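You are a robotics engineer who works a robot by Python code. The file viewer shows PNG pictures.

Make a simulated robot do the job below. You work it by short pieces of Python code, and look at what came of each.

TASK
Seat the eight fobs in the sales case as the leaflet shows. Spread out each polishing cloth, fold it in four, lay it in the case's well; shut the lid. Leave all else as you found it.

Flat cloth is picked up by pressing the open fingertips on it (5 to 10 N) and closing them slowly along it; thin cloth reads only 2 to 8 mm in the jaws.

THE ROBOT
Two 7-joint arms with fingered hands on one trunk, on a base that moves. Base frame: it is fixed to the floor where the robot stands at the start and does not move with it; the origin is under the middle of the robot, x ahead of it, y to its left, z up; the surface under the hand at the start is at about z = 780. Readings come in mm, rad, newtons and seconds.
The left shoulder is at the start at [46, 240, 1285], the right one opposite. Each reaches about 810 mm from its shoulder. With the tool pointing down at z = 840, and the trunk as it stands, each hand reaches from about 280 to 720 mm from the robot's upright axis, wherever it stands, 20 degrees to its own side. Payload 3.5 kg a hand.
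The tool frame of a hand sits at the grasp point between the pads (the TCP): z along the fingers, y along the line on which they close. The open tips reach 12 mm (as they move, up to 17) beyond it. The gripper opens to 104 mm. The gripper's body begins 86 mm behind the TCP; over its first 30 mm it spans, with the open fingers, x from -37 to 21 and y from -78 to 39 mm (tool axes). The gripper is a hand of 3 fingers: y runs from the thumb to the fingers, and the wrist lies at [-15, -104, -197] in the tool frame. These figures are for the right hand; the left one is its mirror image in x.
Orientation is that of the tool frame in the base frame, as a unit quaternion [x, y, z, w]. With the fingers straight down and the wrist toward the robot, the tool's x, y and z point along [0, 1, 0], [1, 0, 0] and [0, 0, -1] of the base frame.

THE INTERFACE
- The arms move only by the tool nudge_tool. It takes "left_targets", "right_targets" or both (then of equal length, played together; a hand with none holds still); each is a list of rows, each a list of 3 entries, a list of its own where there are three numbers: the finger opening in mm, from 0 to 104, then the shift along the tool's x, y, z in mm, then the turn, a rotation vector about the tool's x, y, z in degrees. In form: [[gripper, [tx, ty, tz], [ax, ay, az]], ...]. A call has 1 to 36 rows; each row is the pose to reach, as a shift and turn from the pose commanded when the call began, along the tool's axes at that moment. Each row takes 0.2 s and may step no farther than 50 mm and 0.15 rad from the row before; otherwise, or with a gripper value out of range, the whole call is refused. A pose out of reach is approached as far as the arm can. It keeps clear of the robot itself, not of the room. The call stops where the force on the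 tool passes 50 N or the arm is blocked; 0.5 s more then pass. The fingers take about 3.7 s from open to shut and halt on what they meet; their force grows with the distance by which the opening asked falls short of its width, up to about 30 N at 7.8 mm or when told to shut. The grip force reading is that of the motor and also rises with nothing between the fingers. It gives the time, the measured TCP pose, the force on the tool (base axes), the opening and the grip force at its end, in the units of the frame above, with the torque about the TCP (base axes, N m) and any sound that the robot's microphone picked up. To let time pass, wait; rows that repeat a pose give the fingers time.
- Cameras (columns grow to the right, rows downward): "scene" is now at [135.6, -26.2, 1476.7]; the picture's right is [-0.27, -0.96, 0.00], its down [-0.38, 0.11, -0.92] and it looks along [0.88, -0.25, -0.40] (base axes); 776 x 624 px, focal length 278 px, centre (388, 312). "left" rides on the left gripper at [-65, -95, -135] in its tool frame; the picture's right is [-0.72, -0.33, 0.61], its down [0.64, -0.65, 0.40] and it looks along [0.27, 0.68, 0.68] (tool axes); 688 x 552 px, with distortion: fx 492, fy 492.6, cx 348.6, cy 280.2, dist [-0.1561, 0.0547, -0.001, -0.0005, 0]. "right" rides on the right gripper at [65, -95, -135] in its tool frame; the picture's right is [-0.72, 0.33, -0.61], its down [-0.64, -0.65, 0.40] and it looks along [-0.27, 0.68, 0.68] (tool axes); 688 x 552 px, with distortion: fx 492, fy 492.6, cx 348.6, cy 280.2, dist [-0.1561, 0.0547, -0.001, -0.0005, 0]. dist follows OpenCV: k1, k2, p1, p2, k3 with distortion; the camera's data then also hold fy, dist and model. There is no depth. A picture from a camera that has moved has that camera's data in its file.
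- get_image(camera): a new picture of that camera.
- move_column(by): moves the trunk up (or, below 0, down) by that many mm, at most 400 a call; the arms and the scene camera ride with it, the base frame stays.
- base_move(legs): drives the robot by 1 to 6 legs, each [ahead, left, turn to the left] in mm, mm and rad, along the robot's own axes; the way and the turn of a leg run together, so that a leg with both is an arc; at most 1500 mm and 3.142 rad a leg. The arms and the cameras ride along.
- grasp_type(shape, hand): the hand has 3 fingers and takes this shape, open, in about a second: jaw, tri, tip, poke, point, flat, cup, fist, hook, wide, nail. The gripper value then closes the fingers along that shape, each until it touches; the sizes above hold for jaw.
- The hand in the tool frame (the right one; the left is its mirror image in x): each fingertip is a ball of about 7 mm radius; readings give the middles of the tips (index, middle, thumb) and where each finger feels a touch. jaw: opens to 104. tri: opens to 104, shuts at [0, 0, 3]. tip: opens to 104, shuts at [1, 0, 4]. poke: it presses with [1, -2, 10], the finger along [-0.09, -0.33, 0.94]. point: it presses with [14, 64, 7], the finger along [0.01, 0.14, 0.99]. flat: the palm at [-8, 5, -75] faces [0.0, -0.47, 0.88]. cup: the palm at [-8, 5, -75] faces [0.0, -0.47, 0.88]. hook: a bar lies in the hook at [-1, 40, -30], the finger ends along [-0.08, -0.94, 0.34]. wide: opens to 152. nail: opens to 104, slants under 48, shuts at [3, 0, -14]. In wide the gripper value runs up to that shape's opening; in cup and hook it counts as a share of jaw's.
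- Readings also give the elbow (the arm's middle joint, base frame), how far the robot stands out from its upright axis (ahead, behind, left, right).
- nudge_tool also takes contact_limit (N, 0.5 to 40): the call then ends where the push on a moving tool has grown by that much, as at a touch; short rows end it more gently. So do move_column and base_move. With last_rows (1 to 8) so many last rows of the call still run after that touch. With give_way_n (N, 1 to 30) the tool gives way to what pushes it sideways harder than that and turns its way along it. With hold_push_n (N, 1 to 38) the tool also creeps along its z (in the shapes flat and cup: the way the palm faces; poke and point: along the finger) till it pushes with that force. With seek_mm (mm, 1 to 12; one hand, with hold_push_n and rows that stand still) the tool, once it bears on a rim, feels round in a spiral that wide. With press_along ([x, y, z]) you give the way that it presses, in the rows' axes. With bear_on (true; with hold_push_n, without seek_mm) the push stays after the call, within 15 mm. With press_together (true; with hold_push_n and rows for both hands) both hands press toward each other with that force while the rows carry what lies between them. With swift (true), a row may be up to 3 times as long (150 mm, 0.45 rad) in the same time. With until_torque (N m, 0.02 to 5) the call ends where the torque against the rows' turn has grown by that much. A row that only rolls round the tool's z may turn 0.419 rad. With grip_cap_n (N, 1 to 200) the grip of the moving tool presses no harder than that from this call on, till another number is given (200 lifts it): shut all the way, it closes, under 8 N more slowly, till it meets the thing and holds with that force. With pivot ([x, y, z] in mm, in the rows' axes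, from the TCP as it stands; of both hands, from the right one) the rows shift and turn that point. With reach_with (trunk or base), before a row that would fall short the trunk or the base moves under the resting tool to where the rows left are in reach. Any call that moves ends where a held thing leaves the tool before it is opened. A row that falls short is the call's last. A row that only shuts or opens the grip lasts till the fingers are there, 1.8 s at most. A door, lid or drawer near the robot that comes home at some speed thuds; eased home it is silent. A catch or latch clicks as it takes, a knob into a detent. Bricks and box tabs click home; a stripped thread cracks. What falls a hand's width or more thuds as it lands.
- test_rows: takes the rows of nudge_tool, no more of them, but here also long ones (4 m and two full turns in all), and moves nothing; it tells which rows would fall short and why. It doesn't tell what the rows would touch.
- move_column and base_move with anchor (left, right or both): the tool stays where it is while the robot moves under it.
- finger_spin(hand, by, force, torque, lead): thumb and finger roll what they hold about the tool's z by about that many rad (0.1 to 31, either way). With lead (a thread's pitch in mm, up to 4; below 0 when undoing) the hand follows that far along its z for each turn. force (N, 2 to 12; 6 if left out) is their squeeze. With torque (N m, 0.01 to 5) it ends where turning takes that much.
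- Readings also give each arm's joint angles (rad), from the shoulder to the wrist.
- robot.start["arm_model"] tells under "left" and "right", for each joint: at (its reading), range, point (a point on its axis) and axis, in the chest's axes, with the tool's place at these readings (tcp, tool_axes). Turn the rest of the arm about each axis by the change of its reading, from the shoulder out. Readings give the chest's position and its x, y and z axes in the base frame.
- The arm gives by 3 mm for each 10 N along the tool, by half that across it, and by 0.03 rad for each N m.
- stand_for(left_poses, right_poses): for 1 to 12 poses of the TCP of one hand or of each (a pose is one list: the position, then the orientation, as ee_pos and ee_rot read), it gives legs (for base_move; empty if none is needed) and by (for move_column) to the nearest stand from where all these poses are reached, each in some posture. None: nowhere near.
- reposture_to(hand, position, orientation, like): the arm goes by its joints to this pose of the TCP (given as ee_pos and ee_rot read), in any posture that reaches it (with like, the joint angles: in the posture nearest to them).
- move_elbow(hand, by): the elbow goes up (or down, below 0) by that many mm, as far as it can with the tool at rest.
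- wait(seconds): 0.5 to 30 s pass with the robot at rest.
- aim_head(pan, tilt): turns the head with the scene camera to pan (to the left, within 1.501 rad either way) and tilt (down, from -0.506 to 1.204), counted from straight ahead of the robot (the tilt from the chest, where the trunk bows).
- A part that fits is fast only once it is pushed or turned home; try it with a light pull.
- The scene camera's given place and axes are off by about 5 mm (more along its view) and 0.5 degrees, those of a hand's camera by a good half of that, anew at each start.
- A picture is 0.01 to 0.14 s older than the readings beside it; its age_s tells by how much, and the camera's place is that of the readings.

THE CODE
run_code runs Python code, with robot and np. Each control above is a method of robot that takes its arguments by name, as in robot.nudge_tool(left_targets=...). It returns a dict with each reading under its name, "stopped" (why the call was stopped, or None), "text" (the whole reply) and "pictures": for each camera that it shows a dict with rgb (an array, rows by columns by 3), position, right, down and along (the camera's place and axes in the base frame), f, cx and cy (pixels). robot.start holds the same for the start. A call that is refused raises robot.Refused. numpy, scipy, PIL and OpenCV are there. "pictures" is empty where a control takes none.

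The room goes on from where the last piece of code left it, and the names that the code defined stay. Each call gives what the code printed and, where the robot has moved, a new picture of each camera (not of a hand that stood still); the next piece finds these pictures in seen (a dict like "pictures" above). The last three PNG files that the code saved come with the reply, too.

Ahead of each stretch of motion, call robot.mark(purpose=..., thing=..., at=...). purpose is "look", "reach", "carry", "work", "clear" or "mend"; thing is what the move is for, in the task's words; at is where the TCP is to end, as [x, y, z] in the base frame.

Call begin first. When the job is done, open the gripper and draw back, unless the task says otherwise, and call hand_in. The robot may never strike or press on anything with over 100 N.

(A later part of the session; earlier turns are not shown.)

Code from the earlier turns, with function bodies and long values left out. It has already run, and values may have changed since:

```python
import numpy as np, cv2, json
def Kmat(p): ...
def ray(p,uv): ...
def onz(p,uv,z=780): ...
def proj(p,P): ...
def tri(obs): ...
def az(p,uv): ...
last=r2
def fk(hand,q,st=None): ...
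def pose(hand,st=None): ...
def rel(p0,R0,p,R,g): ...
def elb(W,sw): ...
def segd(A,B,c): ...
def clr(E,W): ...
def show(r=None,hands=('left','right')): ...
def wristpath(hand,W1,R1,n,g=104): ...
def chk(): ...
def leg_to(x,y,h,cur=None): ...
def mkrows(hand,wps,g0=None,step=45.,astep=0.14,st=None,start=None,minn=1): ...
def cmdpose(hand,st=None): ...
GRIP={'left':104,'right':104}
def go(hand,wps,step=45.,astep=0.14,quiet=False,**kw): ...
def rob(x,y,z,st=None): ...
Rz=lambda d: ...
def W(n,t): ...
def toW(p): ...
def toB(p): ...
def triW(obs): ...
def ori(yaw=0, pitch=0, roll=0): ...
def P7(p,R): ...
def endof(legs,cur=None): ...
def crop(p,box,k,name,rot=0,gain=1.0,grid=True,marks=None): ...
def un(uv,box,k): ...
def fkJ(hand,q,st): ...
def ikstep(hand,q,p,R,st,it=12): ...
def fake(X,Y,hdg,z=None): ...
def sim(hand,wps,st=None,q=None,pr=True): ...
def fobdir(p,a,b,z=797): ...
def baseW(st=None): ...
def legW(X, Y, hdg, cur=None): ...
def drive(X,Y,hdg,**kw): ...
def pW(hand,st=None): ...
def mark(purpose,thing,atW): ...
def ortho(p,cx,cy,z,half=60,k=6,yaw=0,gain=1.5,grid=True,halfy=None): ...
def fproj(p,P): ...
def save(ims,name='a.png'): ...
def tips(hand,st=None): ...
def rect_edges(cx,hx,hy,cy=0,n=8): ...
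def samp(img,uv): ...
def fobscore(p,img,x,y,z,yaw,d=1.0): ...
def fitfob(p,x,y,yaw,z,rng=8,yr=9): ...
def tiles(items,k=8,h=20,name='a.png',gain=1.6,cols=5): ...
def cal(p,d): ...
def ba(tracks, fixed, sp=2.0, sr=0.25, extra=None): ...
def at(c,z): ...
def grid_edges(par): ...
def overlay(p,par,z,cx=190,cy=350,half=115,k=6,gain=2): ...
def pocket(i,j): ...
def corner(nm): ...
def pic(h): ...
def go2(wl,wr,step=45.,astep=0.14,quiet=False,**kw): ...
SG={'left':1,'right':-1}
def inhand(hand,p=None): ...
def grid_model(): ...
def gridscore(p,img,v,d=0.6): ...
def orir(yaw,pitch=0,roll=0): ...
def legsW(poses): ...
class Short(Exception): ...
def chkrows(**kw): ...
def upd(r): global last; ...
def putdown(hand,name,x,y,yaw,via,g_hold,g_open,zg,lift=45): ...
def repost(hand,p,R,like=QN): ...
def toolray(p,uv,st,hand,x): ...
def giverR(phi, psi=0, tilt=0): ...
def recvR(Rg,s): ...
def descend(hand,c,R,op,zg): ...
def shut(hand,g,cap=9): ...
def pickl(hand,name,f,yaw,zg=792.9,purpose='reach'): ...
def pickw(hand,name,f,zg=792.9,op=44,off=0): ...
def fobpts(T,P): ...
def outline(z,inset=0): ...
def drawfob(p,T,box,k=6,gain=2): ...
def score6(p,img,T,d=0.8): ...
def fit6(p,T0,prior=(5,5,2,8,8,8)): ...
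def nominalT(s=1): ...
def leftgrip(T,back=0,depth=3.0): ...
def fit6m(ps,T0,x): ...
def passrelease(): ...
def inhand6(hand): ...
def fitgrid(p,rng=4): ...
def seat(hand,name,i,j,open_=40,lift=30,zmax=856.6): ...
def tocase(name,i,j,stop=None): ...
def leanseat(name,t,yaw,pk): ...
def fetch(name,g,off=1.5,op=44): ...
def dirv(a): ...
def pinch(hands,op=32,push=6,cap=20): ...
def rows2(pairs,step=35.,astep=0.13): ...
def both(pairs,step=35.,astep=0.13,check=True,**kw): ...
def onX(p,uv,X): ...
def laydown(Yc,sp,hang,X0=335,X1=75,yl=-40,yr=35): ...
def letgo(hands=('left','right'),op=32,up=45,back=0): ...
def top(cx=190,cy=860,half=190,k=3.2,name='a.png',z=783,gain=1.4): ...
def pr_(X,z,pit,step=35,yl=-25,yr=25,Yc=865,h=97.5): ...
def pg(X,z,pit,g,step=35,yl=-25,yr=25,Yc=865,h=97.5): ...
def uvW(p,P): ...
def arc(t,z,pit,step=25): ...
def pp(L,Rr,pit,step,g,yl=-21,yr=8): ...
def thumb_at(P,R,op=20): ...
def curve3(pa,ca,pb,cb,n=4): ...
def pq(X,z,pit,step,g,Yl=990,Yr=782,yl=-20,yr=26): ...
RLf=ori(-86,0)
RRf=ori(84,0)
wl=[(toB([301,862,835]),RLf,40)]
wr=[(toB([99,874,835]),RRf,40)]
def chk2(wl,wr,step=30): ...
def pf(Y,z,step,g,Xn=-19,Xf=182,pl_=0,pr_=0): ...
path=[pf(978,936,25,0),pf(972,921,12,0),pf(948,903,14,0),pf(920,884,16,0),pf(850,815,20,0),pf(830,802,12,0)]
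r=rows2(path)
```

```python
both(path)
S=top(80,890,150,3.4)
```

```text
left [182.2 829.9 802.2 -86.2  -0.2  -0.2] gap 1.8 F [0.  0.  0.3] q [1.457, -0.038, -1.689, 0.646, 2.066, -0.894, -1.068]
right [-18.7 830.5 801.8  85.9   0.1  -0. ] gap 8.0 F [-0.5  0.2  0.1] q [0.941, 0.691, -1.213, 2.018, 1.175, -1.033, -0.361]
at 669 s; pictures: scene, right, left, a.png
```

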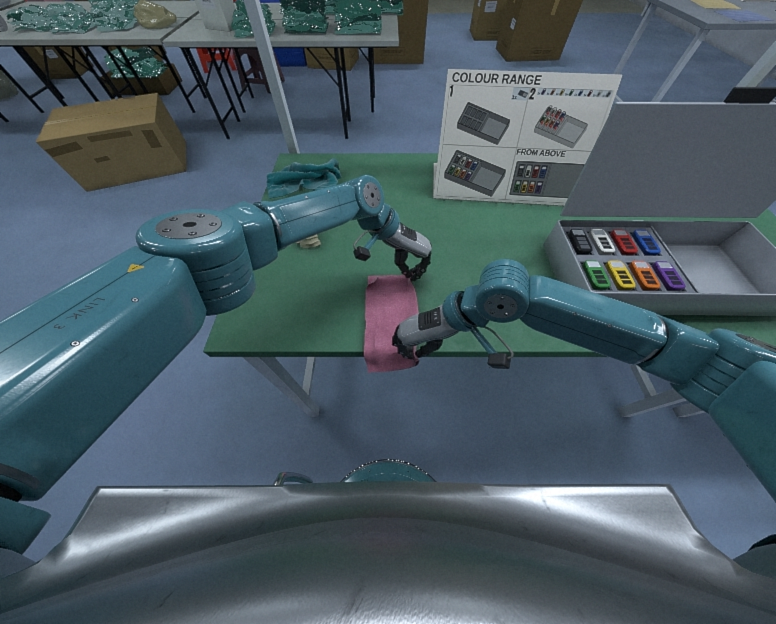

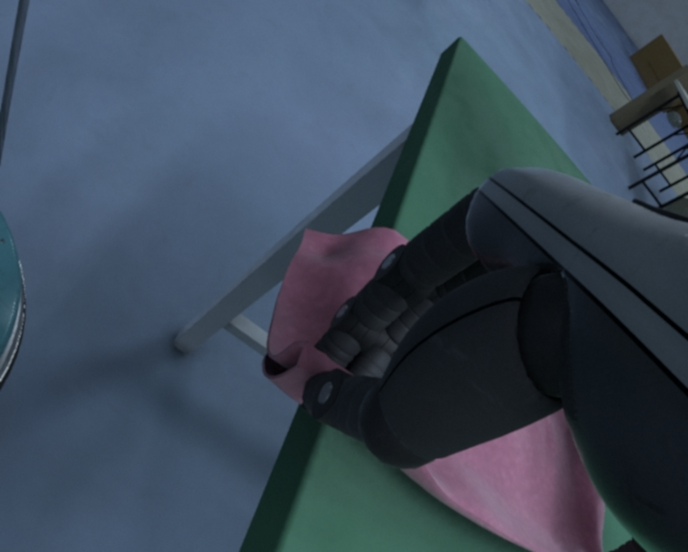

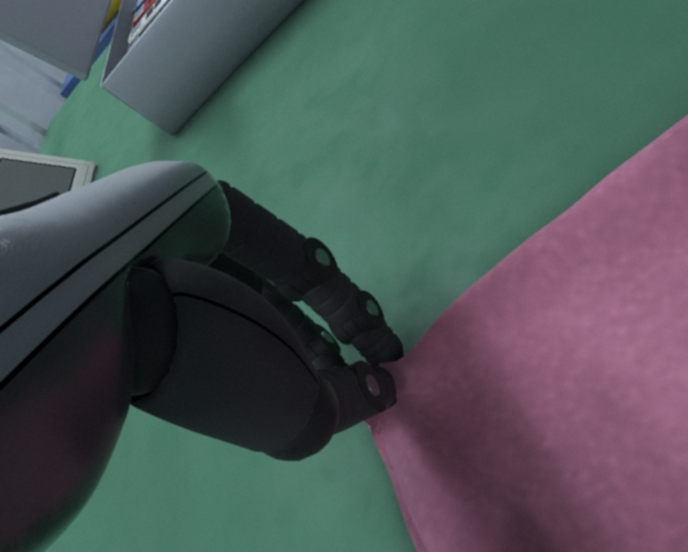

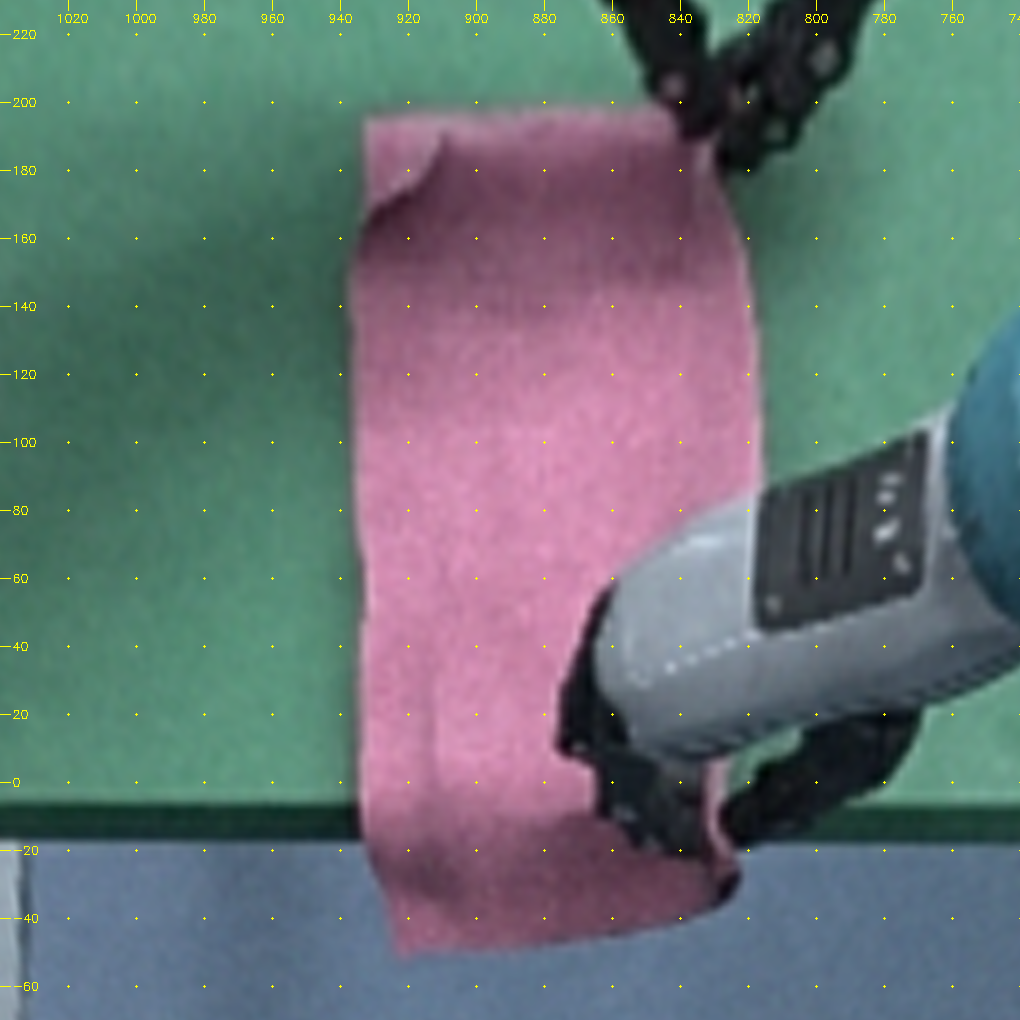

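```python
pr=pic('right')
print('near-left',triW([(pr,(305,228)),(S,uvW(S,[-51,924,783]))]))
_=curve3(pr,[(290,265),(275,300),(268,340),(263,365)],S,[uvW(S,[x,y,783]) for x,y in [(-51,924),(-49,900),(-47,880),(-45,860),(-39,838),(-33,826)]])
crop(pr,(240,200,420,420),4.5,'a.png',gain=1.8)
for pit in (30,40):
    wl=[(toB([182,835,850]),None,24),(toB([20,940,870]),ori(-20,15,-10),36),(toB([-45,917,810]),ori(0,pit,-20),36),(toB([-20,917,772]),None,36)]
    print(pit,chkrows(left_targets=mkrows('left',wl)))
```

```text
near-left (array([-41.9, 925.9, 757.1]), [0.4, 0.4])
(290, 265) [-52. 861. 800.] 0.6 [400. 369.]
(275, 300) [-44. 860. 778.] 1.5 [400. 369.]
(268, 340) [-36. 849. 767.] 0.1 [405. 368.]
(263, 365) [-32. 840. 763.] 0.0 [409. 367.]
30 ['every row is in reach']
40 ['every row is in reach']
at 669 s; pictures: scene, a.png
```

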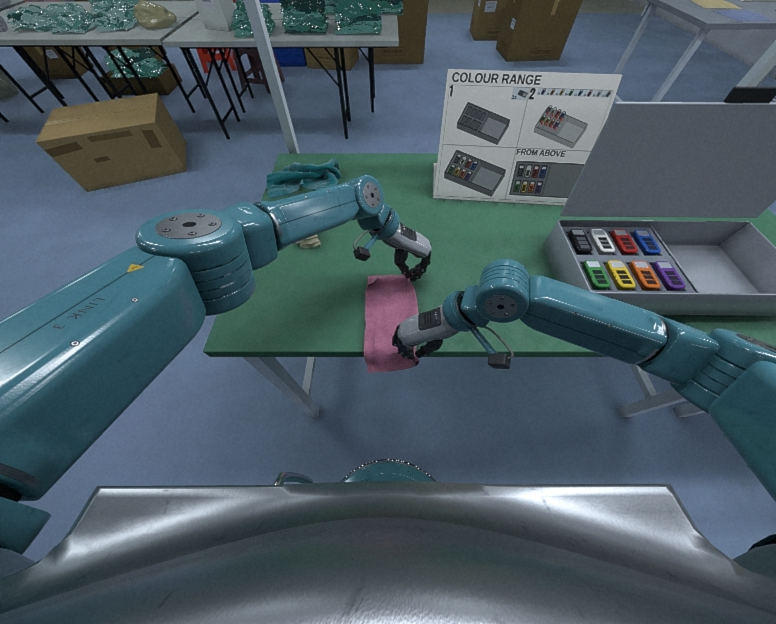

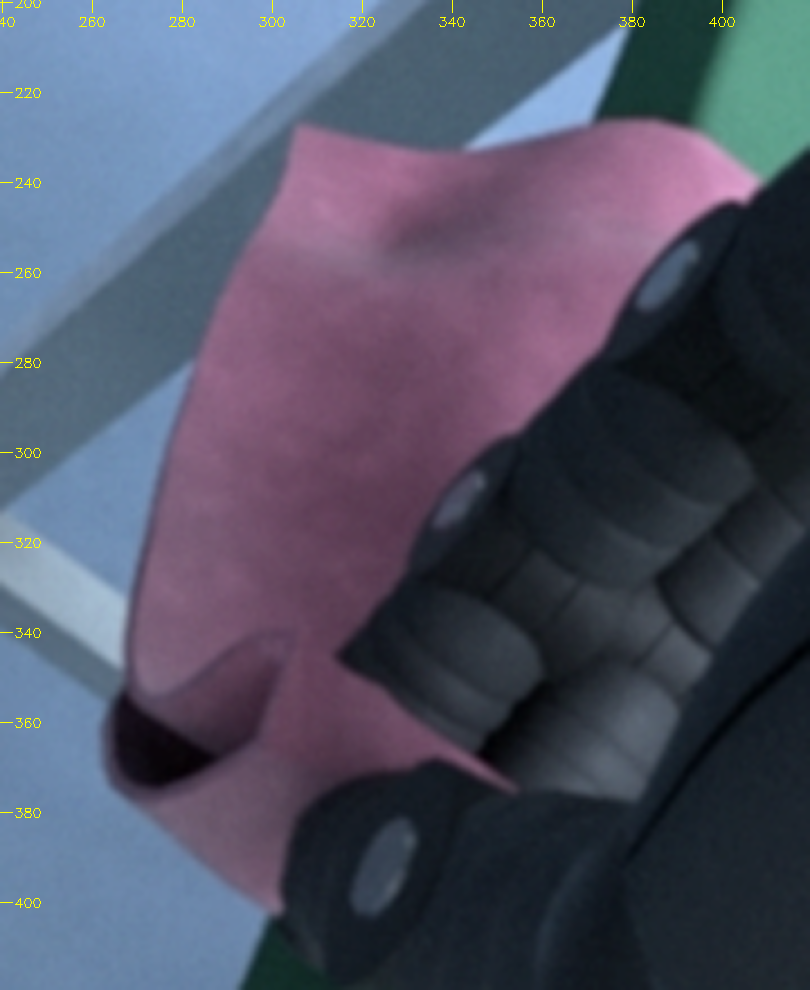

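```python
mark('clear','pink polishing cloth',[81,830,845])
both([pf(830,802,12,26),pf(830,802,12,26),pf(830,845,22,34)])
S=top(80,890,150,3.4,name='b.png')
mark('reach','pink polishing cloth',[-70,878,795])
drive(-530,880,0)
print(pW('left'),pW('right'))
wl=[(toB([-20,935,860]),ori(-30,25,-15),64),(toB([-75,918,790]),ori(0,60,-20),64)];wr=[(toB([-90,825,845]),ori(30,25,15),64),(toB([-75,836,790]),ori(0,60,20),64)]
print(chk2(wl,wr))
```

```text
left [181.4 830.3 844.5 -86.    0.2   0.3] gap 32.2 F [ 0.5 -0.7 -0.3] q [1.539, 0.044, -1.682, 0.826, 2.028, -0.892, -0.937]
right [-19.  830.  845.7  85.9   0.1  -0.1] gap 33.6 F [-0.8 -0.4 -0.1] q [1.011, 0.702, -1.168, 2.098, 1.23, -1.115, -0.29]
t 672.1 stopped None | base [1844.0, -381.2, -2.867] chest [1788.9, -395.6, 1167.6]
base W [-529.4  883.4   -0.6]
[ 46.9 822.2 845.1 -86.4   0.3   0.4] [-153.8  822.9  844.8   85.6    0.1   -0.1]
['every row is in reach']
at 672 s; pictures: scene, right, left, b.png
```

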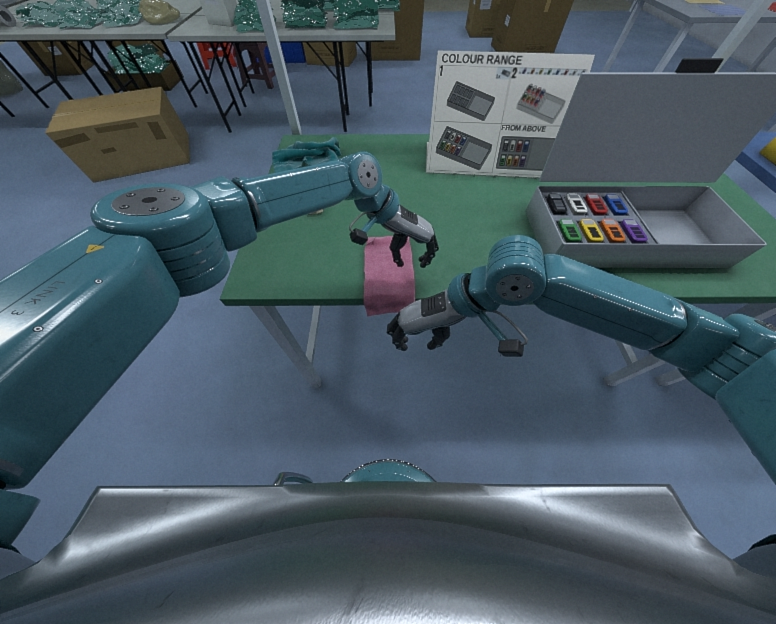

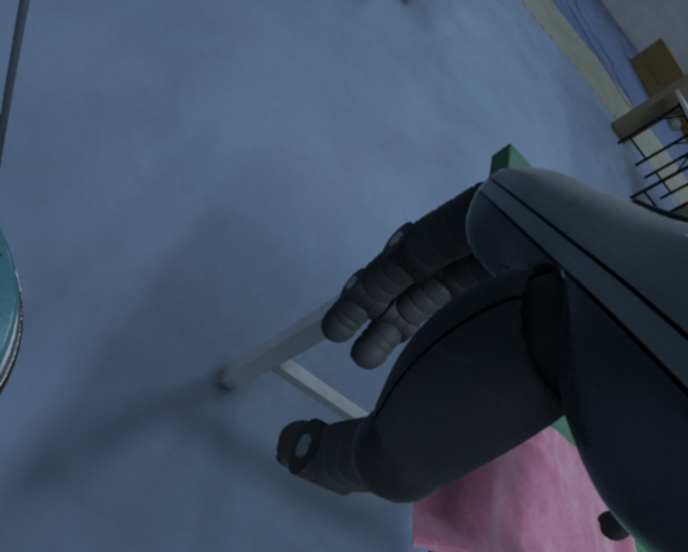

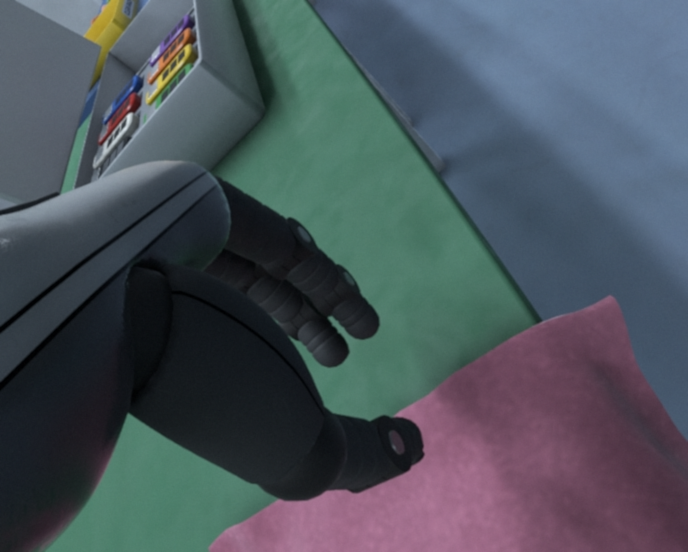

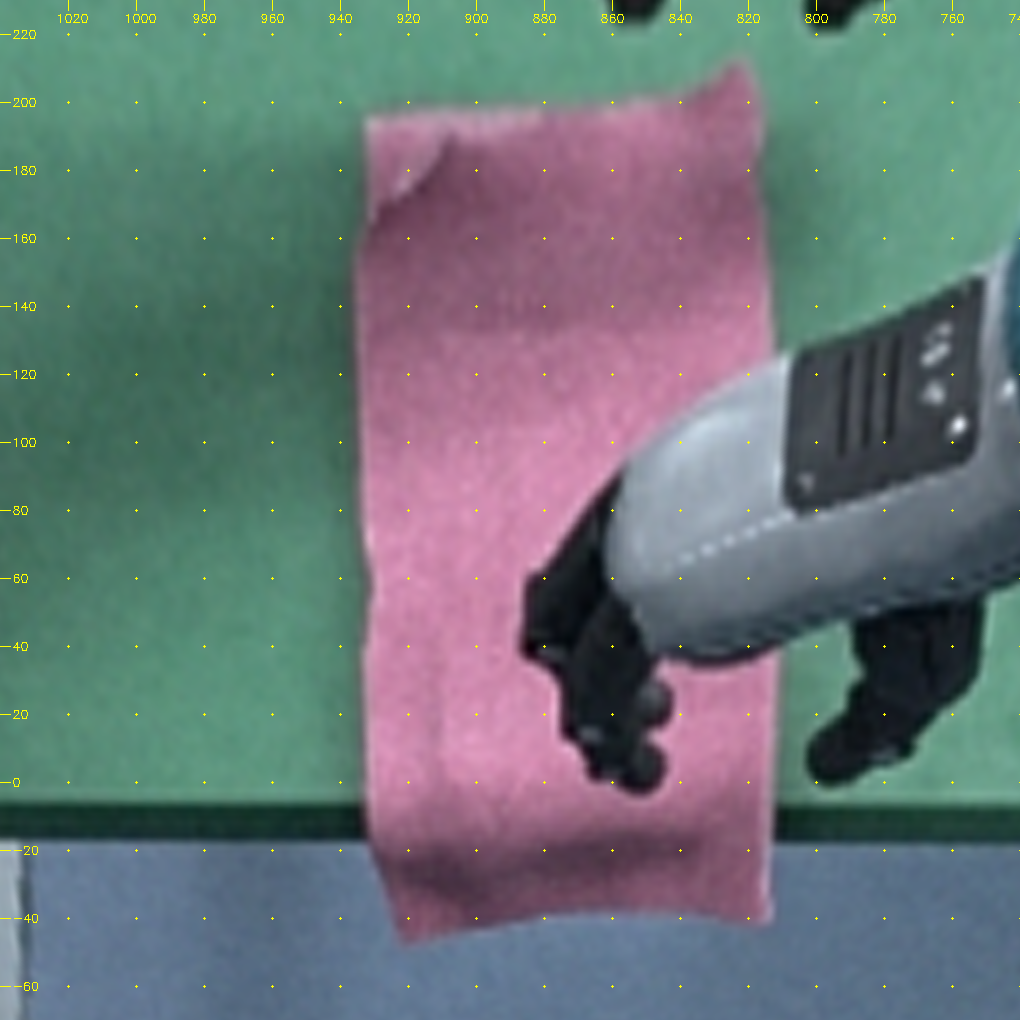

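```python
wl=[(toB([-10,930,865]),ori(-35,25,-15),64),(toB([-75,914,788]),ori(0,60,-23),64)];wr=[(toB([-120,815,840]),ori(35,25,15),64),(toB([-75,828,788]),ori(0,60,23),64)]
print(chk2(wl,wr))
go2(wl,wr,step=35,quiet=True);print(pW('left'),pW('right'))
pl=pic('left');pr=pic('right');S=top(60,880,130,3.6)
```

```text
['every row is in reach']
[-75.2 914.3 788.6  -0.2  59.8 -22.9] [-75.3 828.4 787.7   0.1  59.9  22.6]
at 677 s; pictures: scene, right, left, a.png
```

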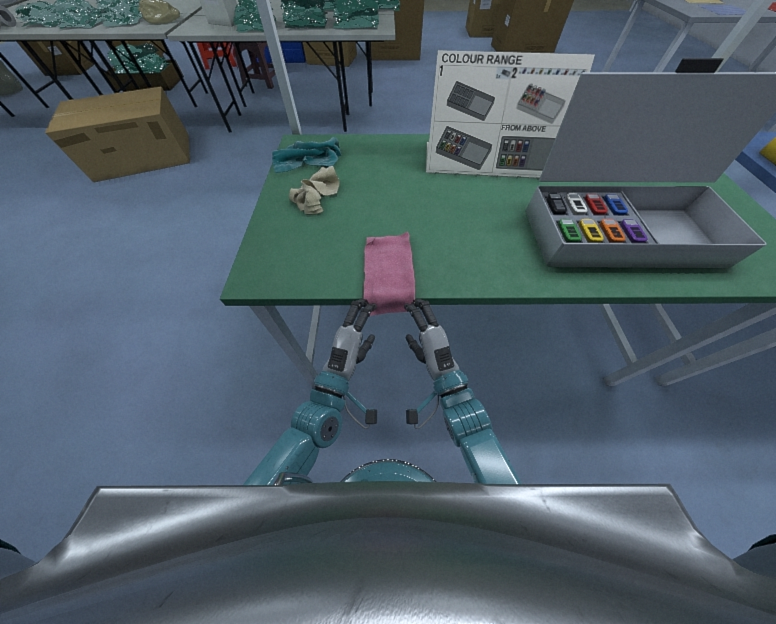

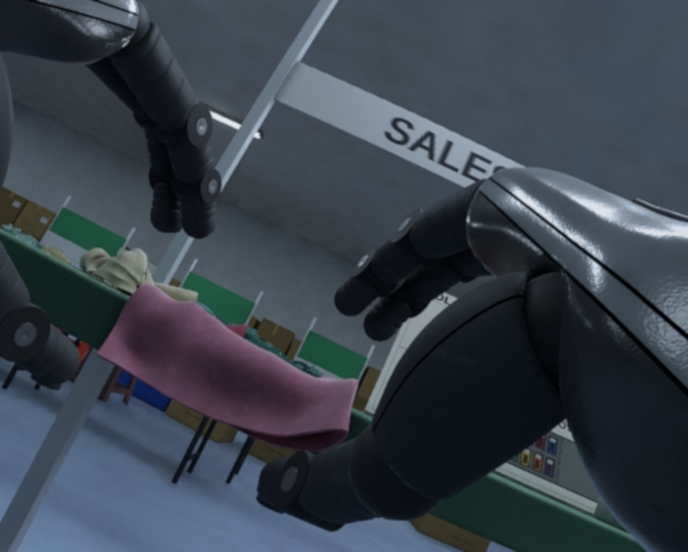

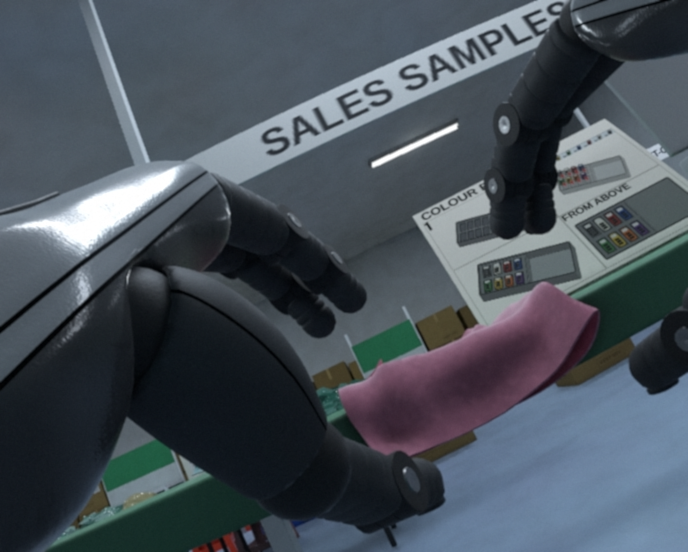

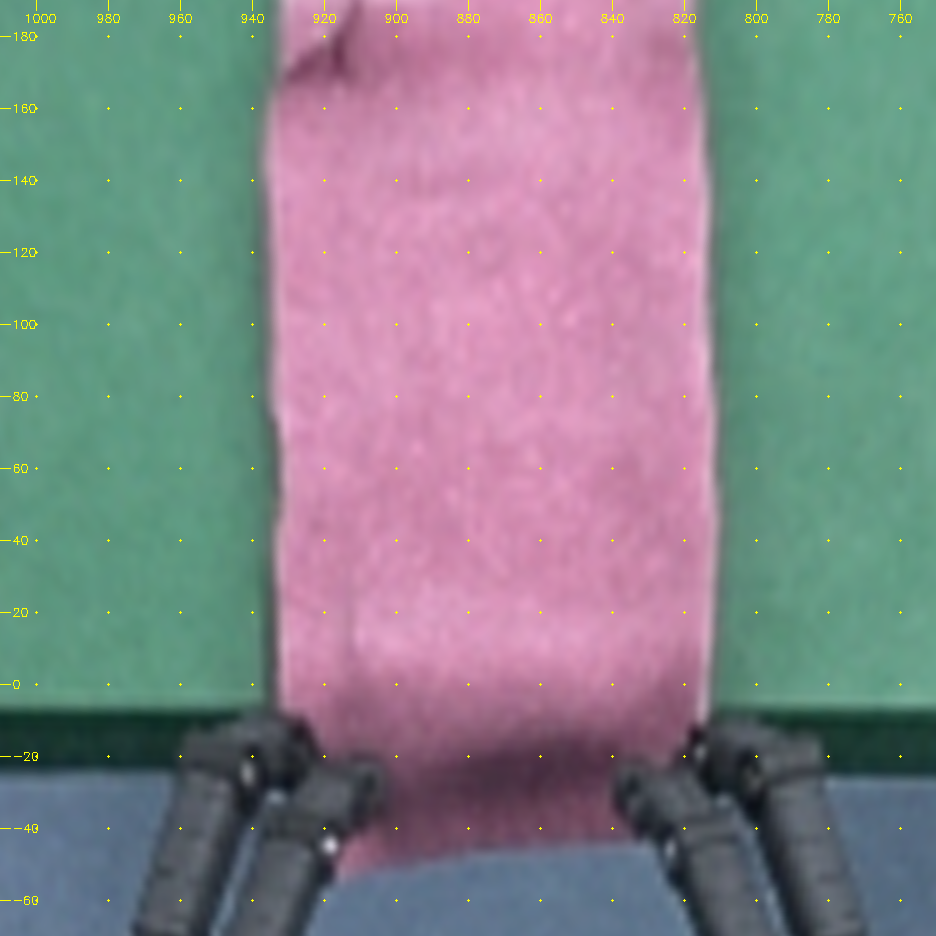

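```python
crop(pl,(320,260,620,480),3.6,'a.png',gain=1.9);crop(pr,(80,260,380,480),3.6,'b.png',gain=1.9)
print('near-left',triW([(pl,(392,465)),(pr,(97,353))]))
print('tube tip',triW([(pl,(599,310)),(pr,(347,433))]))
_=curve3(pl,[(440,446),(480,424),(520,402),(560,380),(585,355)],pr,[(97,353),(130,374),(180,402),(230,427),(270,444),(300,450),(325,449),(347,437)])
```

```text
near-left (array([-43. , 921.2, 753.3]), [0.7, 0.7])
tube tip (array([-33.3, 810. , 770.5]), [0.4, 0.4])
(440, 446) [-53. 901. 753.] 1.6 [130. 374.]
(480, 424) [-36. 881. 751.] 0.5 [180. 402.]
(520, 402) [-106.  877.  762.] 0.0 [148. 384.]
(560, 380) [-62. 850. 756.] 0.0 [240. 431.]
(585, 355) [-31. 825. 756.] 0.1 [301. 450.]
at 677 s; pictures: a.png, b.png
```

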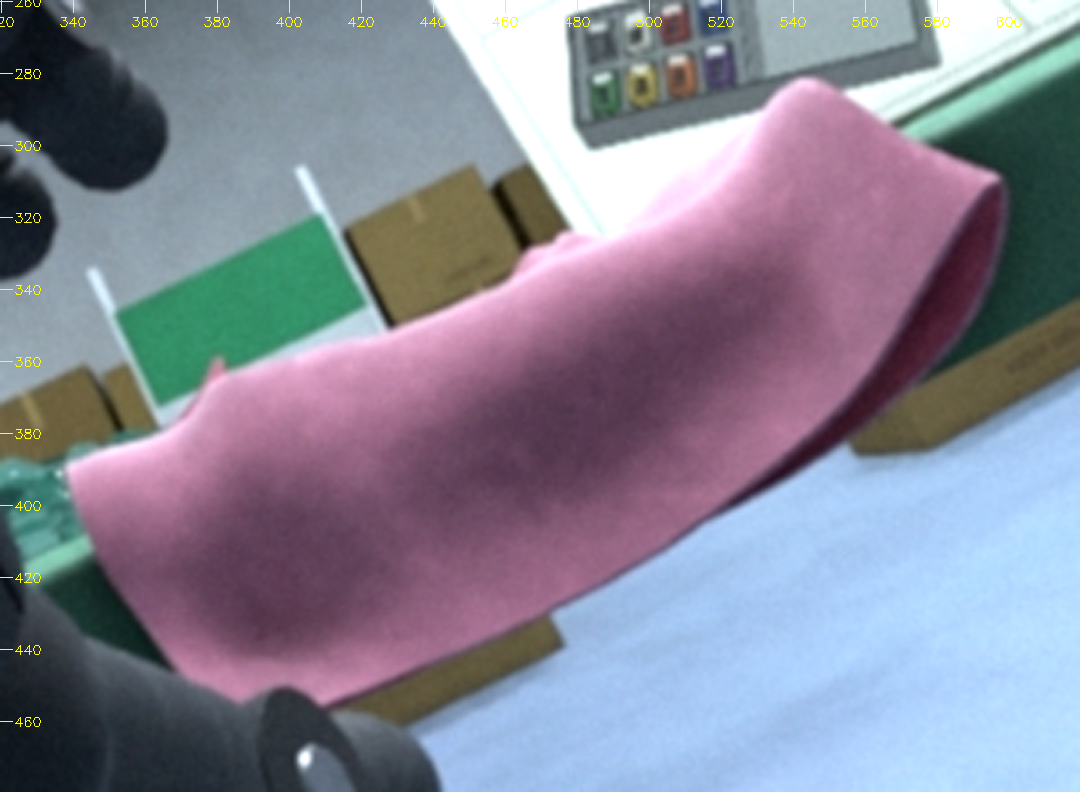

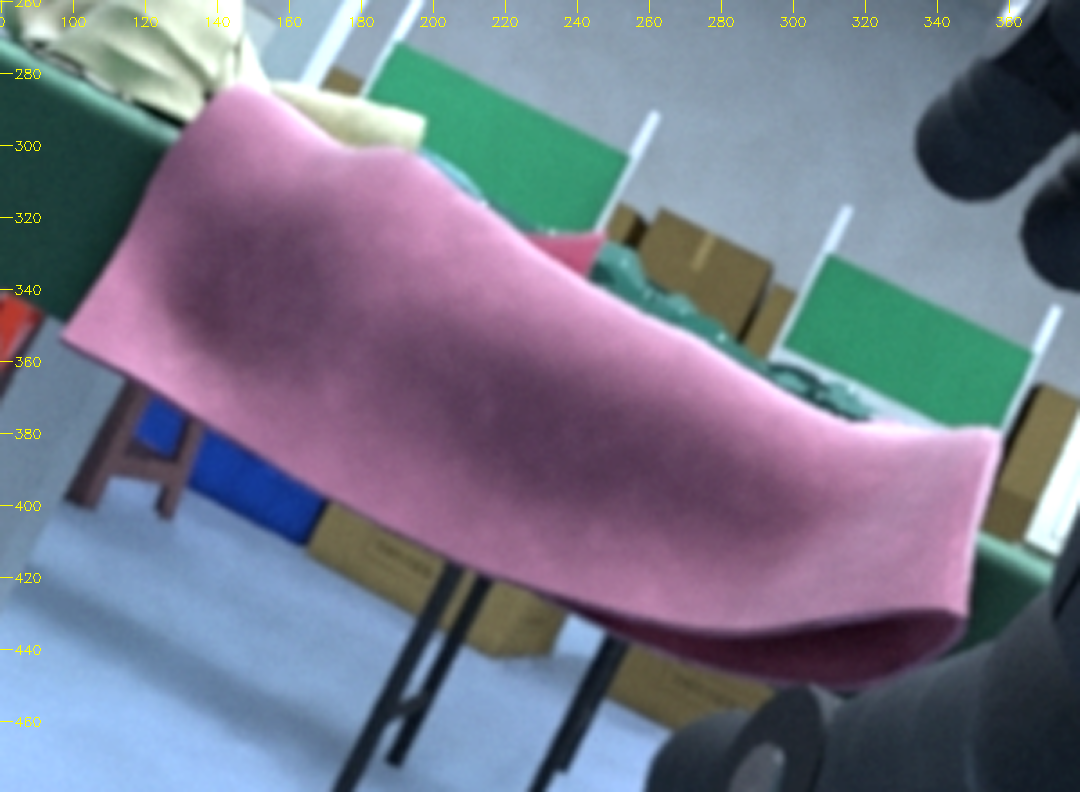

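```python
def thumbrows(seq):
    # seq: [(op,{hand:thumb ball W})] one row each
    rows={h:[] for h in SG};P={h:pose(h) for h in SG}
    for op,d in seq:
        for h in SG:
            R=RO[h];tcp=toB(d[h])-R.apply([0,-(op/2+8),3]);rows[h].append(rel(*P[h],tcp,R,float(op)))
    return rows
RO={'left':ori(0,60,-23),'right':ori(0,60,23)}
YL,YR=913,828
def scoop(YL,YR,xl=-32,xr=-28,op0=64):
    seq=[(op0,{'left':[x,YL+1,z],'right':[x,YR-1,z]}) for x,z in [(-80,742),(-55,738),(-32,738),(-15,738),(-15,738)]]
    for op in np.linspace(op0,0,13)[1:]:
        t=1-op/op0;z=738+38*t**0.85;k=t**2.5
        seq.append((op,{'left':[-15+(xl+15)*k,YL+1,z],'right':[-15+(xr+15)*k,YR-1,z]}))
    seq+=[seq[-1]]*2
    return thumbrows(seq)
r=scoop(YL,YR);print(chkrows(left_targets=r['left'],right_targets=r['right']))
mark('reach','pink polishing cloth',[-28,870,784])
upd(robot.nudge_tool(left_targets=r['left'],right_targets=r['right'],grip_cap_n=20));GRIP['left']=GRIP['right']=0
for h in SG: print(pW(h),last[h+'_finger_gap'],last[h+'_grasp_force'],last[h+'_wrist_force'])
S=top(60,880,150,3.4)
```

```text
['every row is in reach']
[-29.9 915.5 784.3  -0.1  60.  -23. ] 0.0 20.0 [-0.7, 0.6, -0.3]
[-26.5 825.8 784.2   0.1  59.9  22.6] 8.8 20.5 [0.1, 2.0, 1.5]
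at 681 s; pictures: scene, right, left, a.png
```

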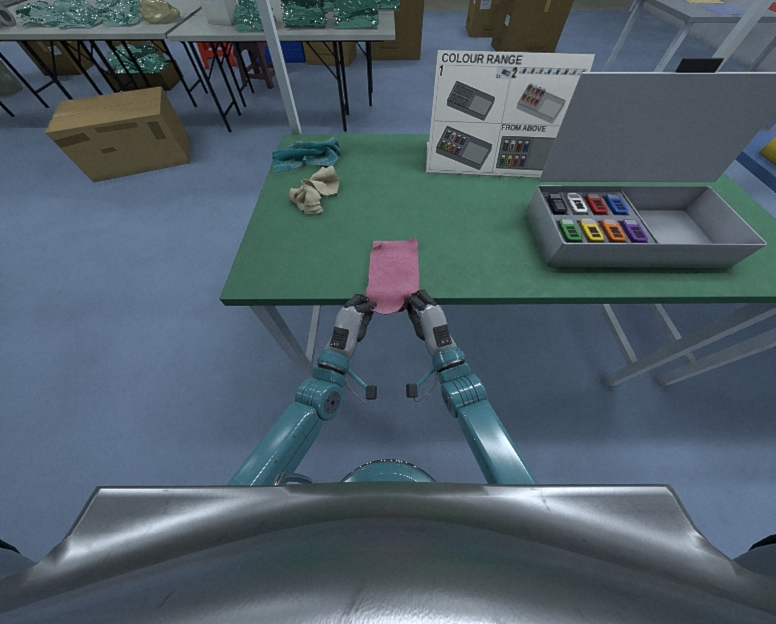

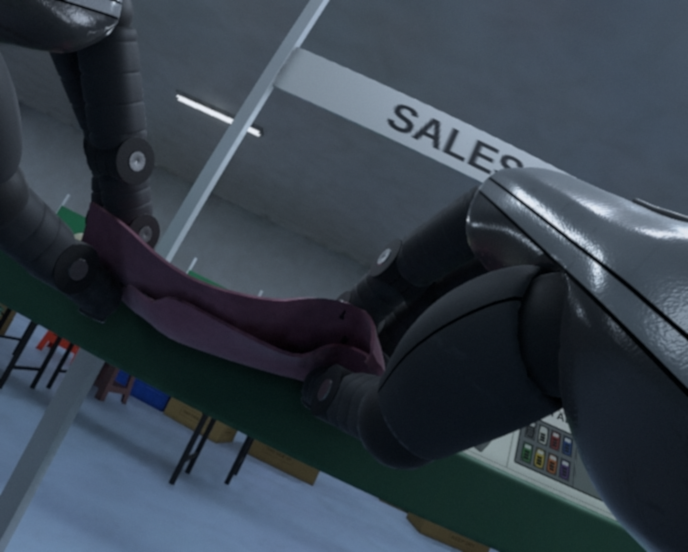

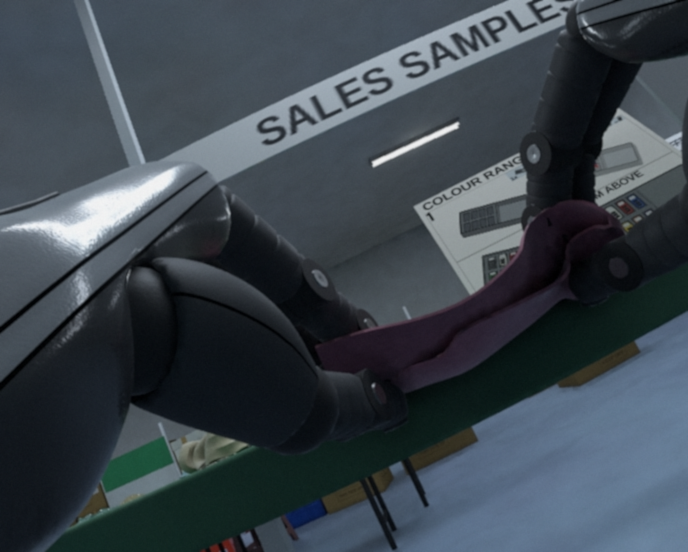

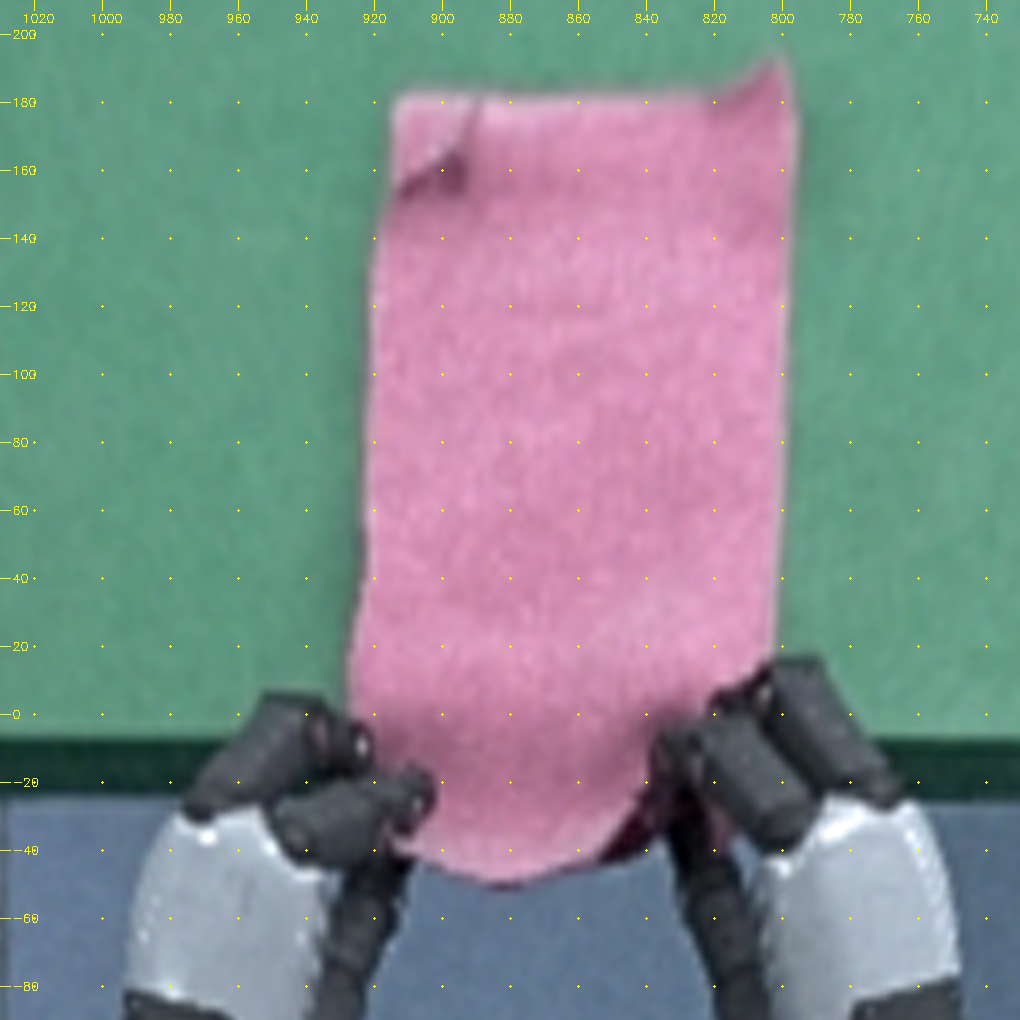

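```python
pl=pic('left');pr=pic('right')
crop(pr,(40,170,260,380),4.8,'a.png',gain=2.8);crop(pl,(290,280,500,450),5,'b.png',gain=2.8)
print(last['text'])
```

```text
time: 681.3
left_ee_pos: [1373.6, -552.2, 784.3]
left_ee_rot: [0.619, -0.589, -0.432, 0.288]
left_wrist_force: [-0.7, 0.6, -0.3]
left_mean force: [-0.58, 0.7, 0.11]
left_wrist_torque: [-0.03, 0.07, 0.0]
left_finger_gap: 0.0
left_grasp_force: 20.0
left_shape: jaw
left_fingertips: [[-7.0, 3.3, 3.9], [10.9, 2.8, 2.9], [0.3, -9.7, 3.3]]
left_joint angles: [0.012, 0.08, -0.476, 1.553, 0.464, 0.38, -0.26]
left_elbow: [1858.0, -637.0, 862.0]
right_ee_pos: [1345.1, -467.0, 784.2]
right_ee_rot: [0.739, -0.43, -0.157, 0.494]
right_wrist_force: [0.1, 2.0, 1.5]
right_mean force: [0.07, 1.9, 1.43]
right_wrist_torque: [0.18, -0.17, 0.12]
right_finger_gap: 8.8
right_grasp_force: 20.5
right_shape: jaw
right_fingertips: [[6.5, 9.9, 3.1], [-12.0, 7.8, 3.0], [1.4, -4.9, -0.5]]
right_joint angles: [-0.033, -0.01, -0.307, 1.562, -0.112, 0.342, 0.241]
right_elbow: [1738.0, -172.0, 863.0]
left joints allow a turn about the tool's z of: [5.585, -0.175]
right joints allow a turn about the tool's z of: [0.0, -2.443]
trunk travel left (down, up): [-262.0, 492.0]
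robot x, y, heading: [1844.4, -381.0, -2.867]
stands out: [530.0, 240.0, 310.0, 300.0]
chest position: [1789.0, -395.5, 1167.2]
chest axes: [[-0.9495, -0.2697, -0.1605], [0.2733, -0.9619, 0.0], [-0.1543, -0.0438, 0.987]]
head pan, tilt: [0.0, 1.0]
at 682 s; pictures: a.png, b.png
```

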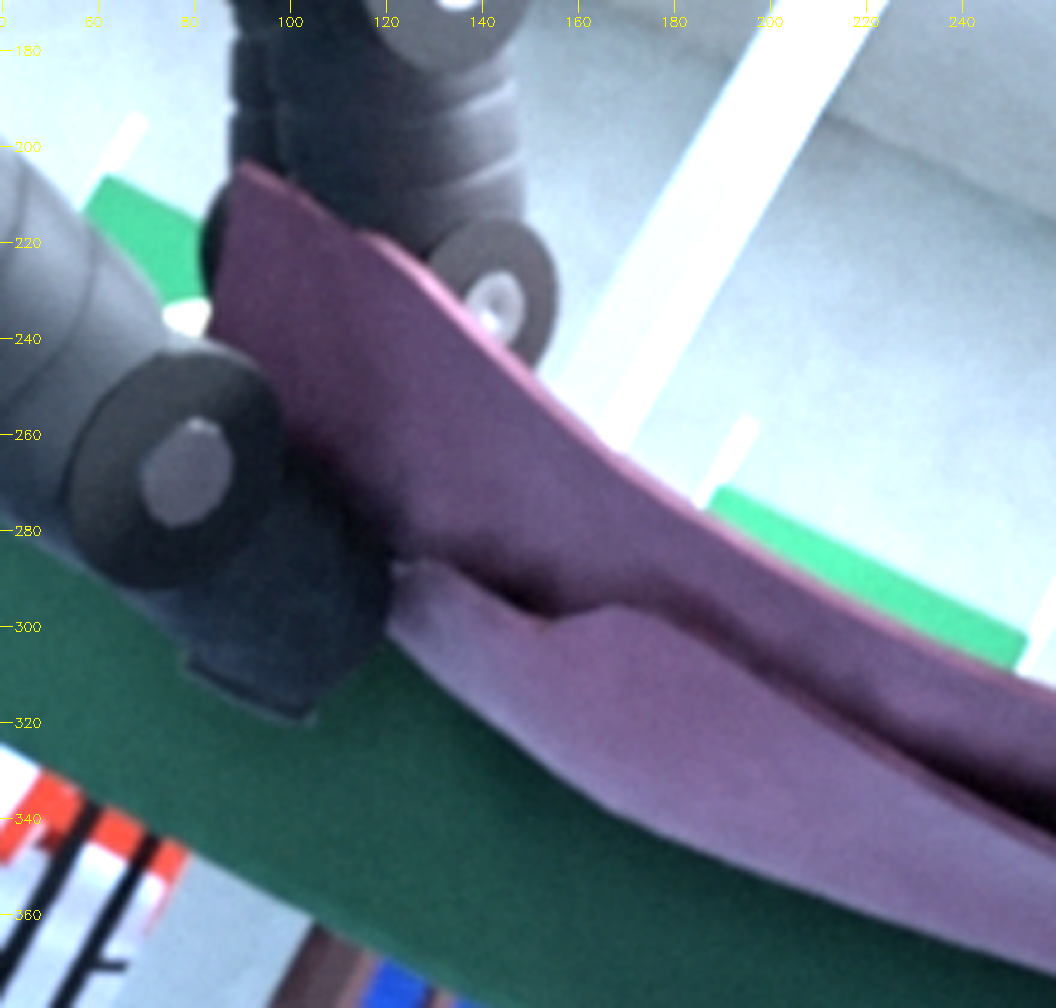

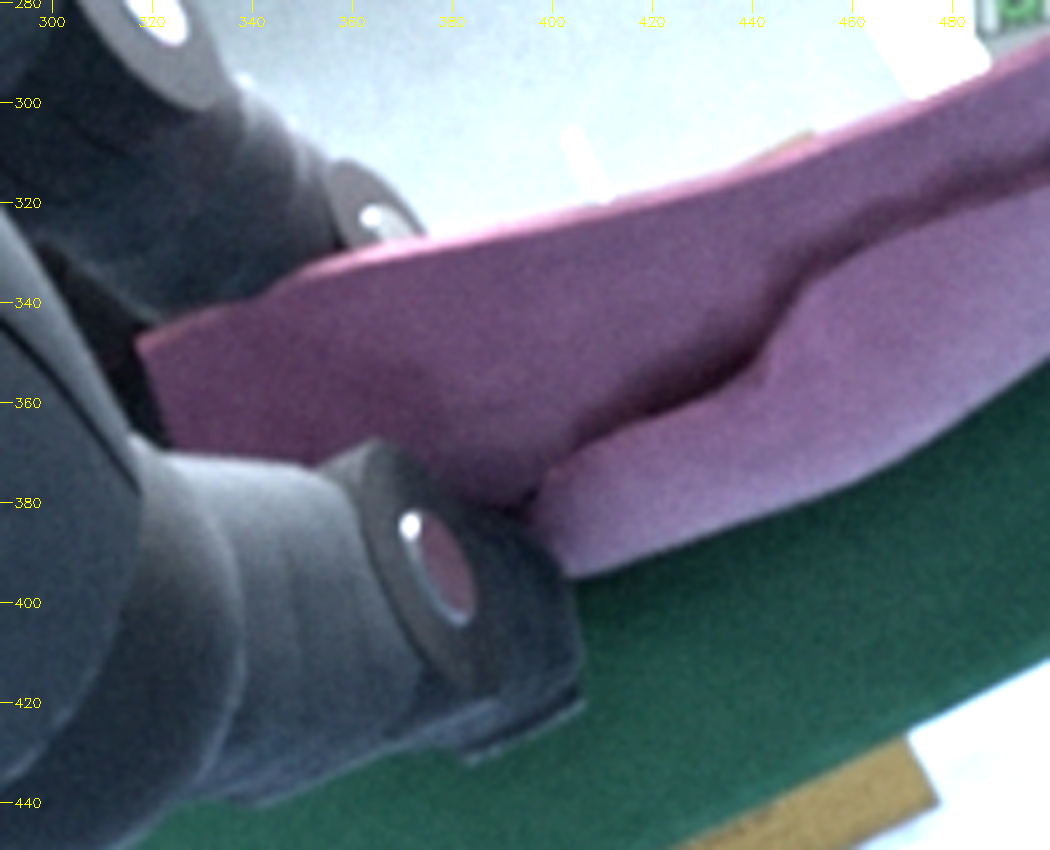

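```python
for a,b in [((452,337),(170,296)),((443,355),(152,301)),((402,373),(126,287)),((317,348),(90,204))]: print(triW([(pl,a),(pr,b)]))
```

```text
(array([-46.5, 884.9, 783.6]), [0.8, 0.8])
(array([-45.1, 889.9, 779.6]), [0.6, 0.6])
(array([-36.2, 903.9, 780.1]), [0.4, 0.4])
(array([-47.7, 925.2, 798.7]), [0.6, 0.6])
at 682 s; pictures: none, as the robot has not moved
```

```python
def thumbrows1(h,seq,R):
    P=pose(h);return [rel(*P,toB(p)-R.apply([0,-(op/2+8),3]),R,float(op)) for op,p in seq]
seq=[(6,[-32,914,773]),(12,[-32,914,769]),(18,[-32,913,765]),(24,[-31,912,761]),(30,[-30,909,757]),(36,[-26,903,752]),(40,[-19,899,750]),(40,[-17,898,750])]
for op in (35,30,25,20,15,10,5,0,0,0): t=1-op/40;seq.append((op,[-17-8*t**2,898,750+27*t**0.85]))
rows=thumbrows1('left',seq,RO['left']);print(chkrows(left_targets=rows))
mark('mend','pink polishing cloth',[-23,899,785])
upd(robot.nudge_tool(left_targets=rows,grip_cap_n=20));GRIP['left']=0
for h in SG: print(pW(h),last[h+'_finger_gap'],last[h+'_grasp_force'],last[h+'_wrist_force'])
pl=pic('left');pr=pic('right')
crop(pr,(60,190,280,400),4.8,'a.png',gain=2.8);S=top(60,880,150,3.4,name='b.png')
```

```text
['every row is in reach']
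[-23.8 898.7 785.6  -0.1  60.1 -22.9] 10.5 19.8 [-0.6, 1.0, -0.3]
[-26.3 825.8 784.2  -0.   59.9  22.9] 3.5 19.8 [-0.1, 1.9, 1.3]
at 686 s; pictures: scene, right, left, a.png, b.png
```

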